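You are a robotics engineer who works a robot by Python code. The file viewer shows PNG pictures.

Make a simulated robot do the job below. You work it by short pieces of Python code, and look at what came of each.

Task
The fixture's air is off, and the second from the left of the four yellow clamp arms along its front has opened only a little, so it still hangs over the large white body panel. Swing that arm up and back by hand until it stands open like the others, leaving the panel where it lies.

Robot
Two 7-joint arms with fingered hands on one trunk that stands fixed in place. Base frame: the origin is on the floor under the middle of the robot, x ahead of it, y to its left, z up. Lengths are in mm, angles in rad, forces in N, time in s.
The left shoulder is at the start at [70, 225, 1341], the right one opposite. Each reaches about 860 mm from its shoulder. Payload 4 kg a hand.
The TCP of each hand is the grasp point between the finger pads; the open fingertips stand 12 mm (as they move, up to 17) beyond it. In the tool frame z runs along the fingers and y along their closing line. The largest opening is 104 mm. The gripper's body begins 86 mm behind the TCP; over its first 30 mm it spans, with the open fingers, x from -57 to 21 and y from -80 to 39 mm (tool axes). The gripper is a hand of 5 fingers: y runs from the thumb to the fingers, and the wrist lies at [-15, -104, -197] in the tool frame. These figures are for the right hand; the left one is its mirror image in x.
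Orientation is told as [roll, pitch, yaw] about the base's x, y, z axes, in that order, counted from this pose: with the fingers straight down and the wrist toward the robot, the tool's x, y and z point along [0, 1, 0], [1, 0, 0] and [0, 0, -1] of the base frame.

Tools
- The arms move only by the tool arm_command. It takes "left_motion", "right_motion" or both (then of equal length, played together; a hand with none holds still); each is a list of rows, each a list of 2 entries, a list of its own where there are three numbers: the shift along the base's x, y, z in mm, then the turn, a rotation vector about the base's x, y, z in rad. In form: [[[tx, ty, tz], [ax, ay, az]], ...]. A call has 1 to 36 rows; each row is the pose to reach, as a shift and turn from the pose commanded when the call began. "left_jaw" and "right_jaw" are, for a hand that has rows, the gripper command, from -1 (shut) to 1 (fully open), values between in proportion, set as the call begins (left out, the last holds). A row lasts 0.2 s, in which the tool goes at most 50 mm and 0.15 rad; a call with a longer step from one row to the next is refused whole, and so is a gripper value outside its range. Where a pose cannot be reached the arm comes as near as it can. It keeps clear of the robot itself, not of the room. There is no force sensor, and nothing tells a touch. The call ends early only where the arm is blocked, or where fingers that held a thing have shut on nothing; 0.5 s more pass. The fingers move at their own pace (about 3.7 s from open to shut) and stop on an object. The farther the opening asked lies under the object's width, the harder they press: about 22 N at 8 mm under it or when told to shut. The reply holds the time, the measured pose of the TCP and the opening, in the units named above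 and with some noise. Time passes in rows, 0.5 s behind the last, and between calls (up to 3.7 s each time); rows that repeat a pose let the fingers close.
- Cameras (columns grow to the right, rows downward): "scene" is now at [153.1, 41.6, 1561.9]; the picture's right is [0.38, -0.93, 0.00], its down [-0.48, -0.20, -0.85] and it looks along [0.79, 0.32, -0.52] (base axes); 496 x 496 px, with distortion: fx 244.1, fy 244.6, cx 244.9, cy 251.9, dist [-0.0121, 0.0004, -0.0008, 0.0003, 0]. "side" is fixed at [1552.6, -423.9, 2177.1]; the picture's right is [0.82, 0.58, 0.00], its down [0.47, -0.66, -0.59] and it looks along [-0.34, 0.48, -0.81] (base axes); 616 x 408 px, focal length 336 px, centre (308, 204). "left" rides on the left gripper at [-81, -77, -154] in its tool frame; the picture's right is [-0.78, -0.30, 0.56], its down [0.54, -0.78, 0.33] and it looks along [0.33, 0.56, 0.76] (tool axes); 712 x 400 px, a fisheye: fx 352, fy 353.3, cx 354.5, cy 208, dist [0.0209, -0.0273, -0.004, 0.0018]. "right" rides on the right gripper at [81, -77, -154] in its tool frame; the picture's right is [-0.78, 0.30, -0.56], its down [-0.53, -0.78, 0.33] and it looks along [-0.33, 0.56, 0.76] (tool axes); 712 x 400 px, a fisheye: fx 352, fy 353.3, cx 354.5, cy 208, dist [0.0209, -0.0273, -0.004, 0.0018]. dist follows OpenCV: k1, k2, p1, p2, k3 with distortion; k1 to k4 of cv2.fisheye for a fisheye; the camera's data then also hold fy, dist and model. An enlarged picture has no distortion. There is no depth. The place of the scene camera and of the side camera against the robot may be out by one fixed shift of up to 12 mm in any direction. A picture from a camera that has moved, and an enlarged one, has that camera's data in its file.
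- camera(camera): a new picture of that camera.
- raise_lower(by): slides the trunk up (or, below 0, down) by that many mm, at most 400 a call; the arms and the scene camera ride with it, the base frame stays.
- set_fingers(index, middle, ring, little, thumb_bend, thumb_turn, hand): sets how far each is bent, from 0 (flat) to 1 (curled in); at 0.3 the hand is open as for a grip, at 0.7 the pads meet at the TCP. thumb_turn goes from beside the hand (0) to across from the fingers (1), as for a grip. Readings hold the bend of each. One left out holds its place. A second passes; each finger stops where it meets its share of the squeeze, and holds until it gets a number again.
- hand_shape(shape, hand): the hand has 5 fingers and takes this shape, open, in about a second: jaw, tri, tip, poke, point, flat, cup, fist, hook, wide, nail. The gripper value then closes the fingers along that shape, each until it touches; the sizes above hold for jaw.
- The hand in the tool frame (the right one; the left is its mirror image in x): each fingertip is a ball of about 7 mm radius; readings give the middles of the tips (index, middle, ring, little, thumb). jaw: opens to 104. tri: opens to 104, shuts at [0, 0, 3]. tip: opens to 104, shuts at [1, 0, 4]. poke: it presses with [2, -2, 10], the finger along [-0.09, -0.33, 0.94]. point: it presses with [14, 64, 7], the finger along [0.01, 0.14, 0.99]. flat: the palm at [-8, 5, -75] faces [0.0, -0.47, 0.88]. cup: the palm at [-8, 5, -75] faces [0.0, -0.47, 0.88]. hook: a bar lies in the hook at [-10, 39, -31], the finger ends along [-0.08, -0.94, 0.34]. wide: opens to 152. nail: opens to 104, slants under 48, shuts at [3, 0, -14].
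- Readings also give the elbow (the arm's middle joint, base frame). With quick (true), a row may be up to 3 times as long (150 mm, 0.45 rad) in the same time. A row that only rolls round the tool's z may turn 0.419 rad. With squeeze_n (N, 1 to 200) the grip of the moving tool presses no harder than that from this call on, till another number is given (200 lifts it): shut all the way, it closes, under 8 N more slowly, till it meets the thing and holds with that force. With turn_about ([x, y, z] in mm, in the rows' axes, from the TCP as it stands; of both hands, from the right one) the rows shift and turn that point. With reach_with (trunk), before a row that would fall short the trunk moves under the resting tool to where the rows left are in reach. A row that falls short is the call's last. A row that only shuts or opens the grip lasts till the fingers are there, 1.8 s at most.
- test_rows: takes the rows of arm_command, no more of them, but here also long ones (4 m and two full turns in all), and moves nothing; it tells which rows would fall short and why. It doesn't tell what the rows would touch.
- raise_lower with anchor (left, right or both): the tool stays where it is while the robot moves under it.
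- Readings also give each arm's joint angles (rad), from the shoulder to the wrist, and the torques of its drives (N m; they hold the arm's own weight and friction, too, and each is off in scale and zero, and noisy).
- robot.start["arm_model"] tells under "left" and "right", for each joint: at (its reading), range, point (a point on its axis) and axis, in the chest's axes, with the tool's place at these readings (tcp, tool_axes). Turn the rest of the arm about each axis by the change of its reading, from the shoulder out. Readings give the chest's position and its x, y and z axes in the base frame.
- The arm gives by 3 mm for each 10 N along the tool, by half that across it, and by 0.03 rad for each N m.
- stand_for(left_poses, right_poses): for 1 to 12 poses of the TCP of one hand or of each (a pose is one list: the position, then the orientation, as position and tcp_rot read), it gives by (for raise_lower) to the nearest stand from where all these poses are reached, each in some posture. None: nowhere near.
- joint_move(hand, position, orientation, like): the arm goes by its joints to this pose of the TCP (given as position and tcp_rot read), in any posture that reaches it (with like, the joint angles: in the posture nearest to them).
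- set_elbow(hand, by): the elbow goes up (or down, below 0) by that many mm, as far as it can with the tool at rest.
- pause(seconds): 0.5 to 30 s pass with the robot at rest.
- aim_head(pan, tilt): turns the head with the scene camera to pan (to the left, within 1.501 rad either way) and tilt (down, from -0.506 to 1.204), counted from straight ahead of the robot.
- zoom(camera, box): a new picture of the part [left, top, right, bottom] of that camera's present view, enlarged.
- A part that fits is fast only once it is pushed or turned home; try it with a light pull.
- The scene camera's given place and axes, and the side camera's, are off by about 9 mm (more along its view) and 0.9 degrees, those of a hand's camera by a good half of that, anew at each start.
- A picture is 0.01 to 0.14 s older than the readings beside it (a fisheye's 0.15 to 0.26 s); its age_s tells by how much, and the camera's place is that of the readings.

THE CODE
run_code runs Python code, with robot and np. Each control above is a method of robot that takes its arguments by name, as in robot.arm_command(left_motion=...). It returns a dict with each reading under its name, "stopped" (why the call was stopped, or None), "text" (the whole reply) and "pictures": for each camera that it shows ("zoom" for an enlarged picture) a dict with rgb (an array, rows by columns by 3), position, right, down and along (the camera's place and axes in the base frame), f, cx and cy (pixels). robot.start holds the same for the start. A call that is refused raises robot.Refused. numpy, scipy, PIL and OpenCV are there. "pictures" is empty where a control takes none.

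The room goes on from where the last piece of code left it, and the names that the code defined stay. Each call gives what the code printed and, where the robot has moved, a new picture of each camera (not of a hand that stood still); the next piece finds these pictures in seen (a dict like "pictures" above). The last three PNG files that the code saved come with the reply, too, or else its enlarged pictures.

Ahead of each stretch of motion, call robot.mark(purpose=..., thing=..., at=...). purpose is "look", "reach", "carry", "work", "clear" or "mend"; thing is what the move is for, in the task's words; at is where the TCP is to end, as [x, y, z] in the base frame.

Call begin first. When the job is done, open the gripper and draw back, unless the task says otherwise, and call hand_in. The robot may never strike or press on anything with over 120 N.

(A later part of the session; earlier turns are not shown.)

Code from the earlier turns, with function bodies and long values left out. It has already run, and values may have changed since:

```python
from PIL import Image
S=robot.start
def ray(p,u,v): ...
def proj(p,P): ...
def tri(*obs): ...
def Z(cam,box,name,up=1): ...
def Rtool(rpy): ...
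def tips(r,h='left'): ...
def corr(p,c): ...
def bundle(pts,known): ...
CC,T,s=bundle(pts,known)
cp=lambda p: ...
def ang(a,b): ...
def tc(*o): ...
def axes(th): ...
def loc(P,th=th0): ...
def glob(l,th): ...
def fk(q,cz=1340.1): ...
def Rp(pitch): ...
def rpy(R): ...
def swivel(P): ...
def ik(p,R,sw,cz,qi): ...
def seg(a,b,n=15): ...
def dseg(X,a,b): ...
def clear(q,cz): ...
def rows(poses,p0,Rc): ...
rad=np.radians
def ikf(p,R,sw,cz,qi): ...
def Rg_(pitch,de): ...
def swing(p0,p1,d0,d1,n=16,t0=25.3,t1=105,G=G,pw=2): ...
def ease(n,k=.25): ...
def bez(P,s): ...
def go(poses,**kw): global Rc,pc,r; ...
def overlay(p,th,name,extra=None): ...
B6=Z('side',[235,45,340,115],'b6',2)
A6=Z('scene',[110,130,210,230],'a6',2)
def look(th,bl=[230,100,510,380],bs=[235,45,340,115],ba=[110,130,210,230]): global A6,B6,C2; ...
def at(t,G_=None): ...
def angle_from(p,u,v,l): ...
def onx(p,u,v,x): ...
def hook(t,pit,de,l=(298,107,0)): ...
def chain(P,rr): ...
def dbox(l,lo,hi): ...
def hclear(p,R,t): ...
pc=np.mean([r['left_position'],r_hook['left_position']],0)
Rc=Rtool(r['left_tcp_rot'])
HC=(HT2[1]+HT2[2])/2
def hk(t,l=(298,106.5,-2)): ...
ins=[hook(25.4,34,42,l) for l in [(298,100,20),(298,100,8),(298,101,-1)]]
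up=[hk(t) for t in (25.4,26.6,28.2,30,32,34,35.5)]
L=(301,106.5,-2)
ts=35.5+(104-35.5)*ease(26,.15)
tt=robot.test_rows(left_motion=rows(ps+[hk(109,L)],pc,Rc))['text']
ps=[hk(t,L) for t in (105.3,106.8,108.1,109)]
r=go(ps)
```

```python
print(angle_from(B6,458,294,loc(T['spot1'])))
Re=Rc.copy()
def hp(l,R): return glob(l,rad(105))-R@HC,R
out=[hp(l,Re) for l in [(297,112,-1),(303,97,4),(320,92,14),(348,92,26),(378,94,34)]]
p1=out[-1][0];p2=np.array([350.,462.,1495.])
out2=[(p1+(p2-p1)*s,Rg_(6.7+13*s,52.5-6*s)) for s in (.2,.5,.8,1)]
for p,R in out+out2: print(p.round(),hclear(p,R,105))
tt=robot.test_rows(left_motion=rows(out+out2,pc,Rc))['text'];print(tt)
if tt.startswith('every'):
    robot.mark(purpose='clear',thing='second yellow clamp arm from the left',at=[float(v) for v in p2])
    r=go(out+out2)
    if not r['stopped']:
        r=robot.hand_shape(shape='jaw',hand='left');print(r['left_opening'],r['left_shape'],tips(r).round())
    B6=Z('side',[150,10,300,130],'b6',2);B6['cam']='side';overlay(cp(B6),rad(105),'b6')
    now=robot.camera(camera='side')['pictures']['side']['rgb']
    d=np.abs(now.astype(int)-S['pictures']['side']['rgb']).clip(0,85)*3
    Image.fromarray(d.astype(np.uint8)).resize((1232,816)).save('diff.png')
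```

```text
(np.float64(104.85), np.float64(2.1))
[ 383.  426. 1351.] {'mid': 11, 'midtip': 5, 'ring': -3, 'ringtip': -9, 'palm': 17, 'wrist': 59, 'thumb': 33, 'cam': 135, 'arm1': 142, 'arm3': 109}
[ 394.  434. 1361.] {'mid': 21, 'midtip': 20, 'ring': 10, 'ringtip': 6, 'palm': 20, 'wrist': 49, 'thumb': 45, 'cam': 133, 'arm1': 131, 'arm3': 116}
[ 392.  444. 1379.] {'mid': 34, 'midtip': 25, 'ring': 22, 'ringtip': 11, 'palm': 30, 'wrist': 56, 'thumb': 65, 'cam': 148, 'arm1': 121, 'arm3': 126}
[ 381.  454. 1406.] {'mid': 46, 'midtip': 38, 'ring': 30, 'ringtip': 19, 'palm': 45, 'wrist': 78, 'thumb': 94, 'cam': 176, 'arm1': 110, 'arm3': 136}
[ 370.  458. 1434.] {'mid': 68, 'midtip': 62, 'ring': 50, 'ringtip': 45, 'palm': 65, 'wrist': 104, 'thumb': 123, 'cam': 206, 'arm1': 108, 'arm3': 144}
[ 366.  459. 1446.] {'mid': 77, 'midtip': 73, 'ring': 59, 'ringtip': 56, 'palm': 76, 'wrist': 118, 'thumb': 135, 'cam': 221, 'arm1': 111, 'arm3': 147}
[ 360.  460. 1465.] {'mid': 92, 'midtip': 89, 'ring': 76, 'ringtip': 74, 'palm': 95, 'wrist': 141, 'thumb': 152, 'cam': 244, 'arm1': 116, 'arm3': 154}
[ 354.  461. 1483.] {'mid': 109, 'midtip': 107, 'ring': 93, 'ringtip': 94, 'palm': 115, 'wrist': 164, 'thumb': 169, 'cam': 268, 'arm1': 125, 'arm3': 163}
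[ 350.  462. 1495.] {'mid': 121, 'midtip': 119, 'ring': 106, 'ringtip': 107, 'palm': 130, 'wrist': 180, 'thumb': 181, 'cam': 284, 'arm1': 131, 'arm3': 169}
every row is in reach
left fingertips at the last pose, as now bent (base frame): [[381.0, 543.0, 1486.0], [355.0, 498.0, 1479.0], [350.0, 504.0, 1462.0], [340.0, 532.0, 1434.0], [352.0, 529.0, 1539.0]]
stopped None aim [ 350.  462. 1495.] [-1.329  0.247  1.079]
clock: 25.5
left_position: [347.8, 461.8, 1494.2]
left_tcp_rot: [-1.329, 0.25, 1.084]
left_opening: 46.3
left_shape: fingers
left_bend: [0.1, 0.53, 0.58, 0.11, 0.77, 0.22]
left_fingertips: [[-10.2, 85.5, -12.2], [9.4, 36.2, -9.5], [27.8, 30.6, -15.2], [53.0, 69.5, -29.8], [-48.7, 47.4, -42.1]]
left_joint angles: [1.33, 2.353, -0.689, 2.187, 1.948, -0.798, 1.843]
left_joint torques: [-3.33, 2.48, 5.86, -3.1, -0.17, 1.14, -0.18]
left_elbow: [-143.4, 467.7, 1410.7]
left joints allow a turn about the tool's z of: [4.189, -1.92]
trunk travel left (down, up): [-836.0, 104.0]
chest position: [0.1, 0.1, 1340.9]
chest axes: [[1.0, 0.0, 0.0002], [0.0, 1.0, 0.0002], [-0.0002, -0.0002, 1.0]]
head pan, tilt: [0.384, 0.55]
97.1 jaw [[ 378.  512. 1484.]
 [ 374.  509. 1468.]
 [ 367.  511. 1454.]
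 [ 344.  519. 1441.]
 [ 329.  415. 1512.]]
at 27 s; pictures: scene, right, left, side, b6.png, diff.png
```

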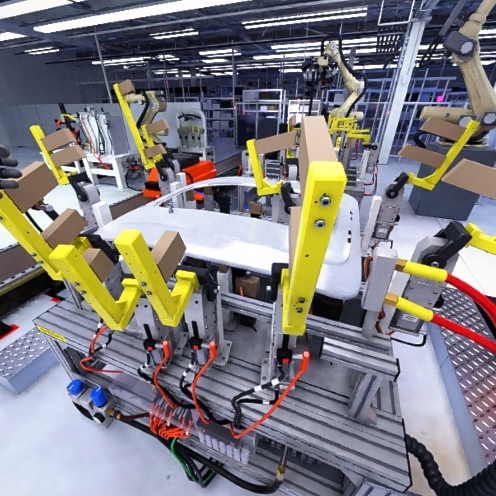

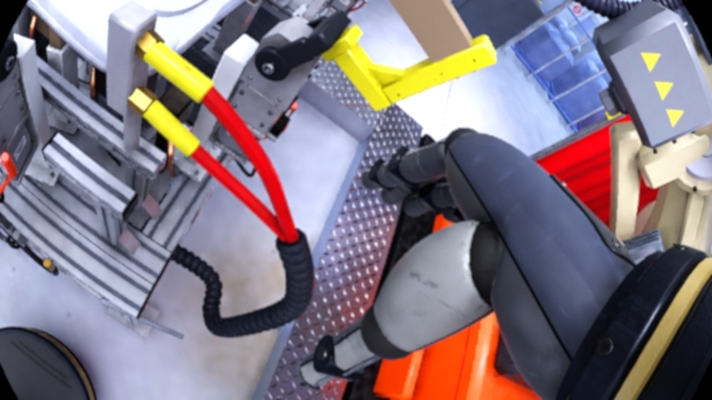

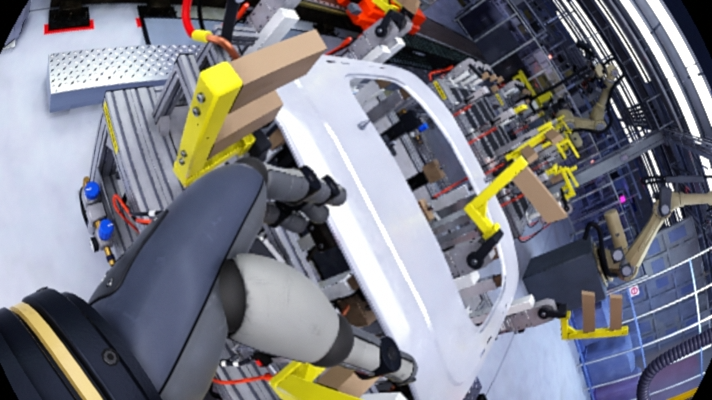

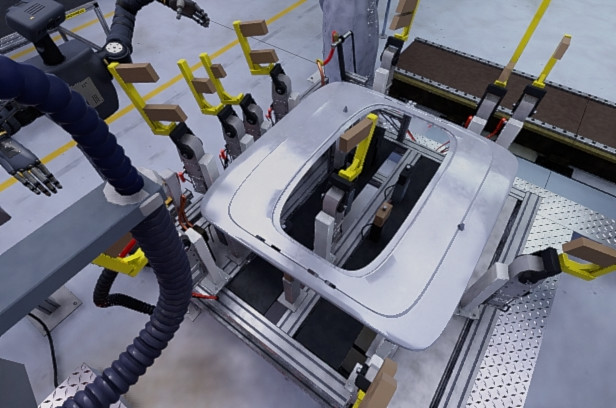

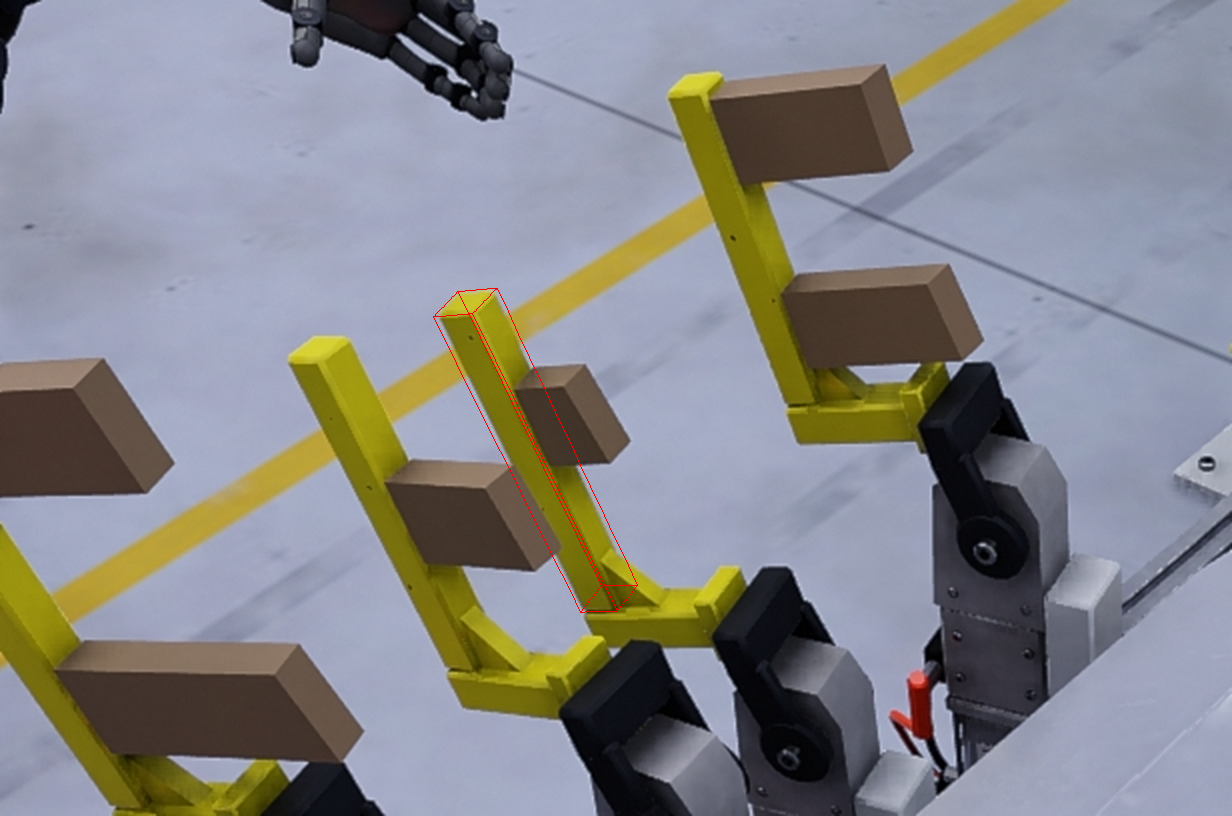

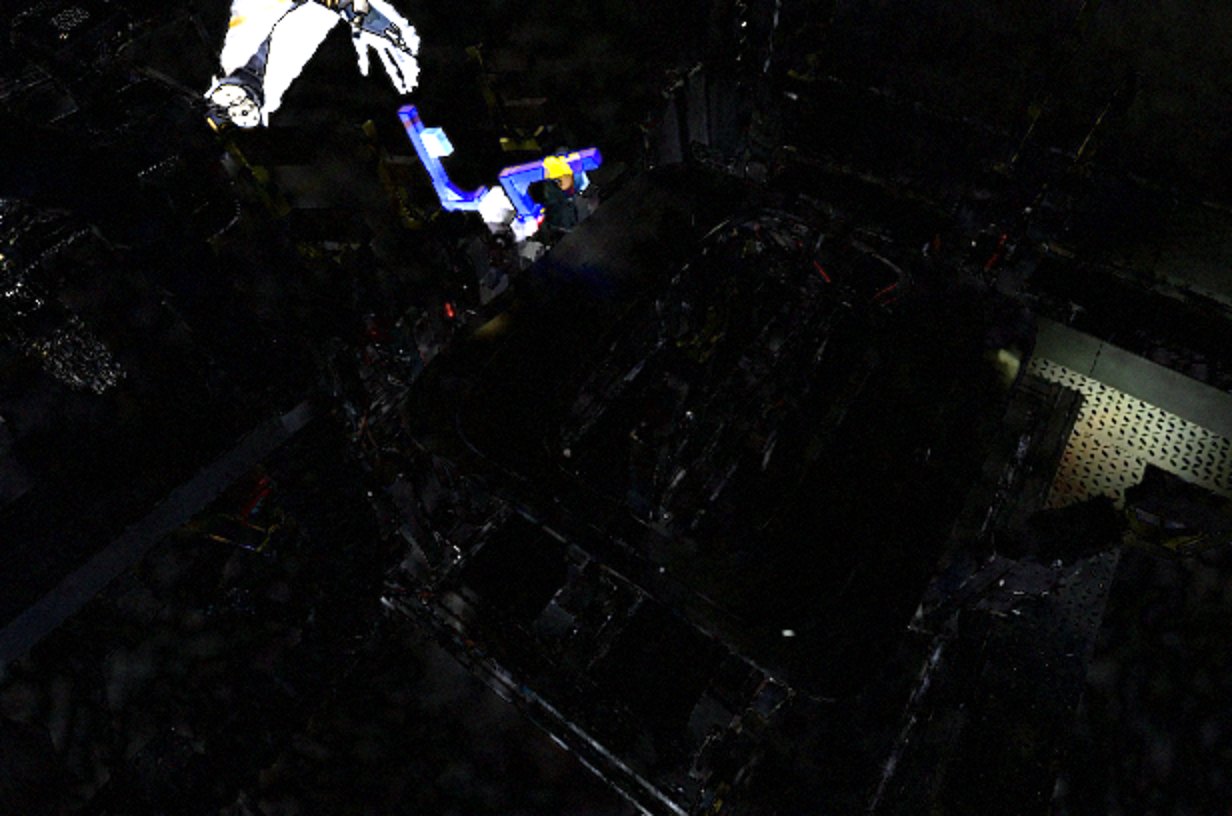

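Request:
hand_in()

```text
Handed in.
```

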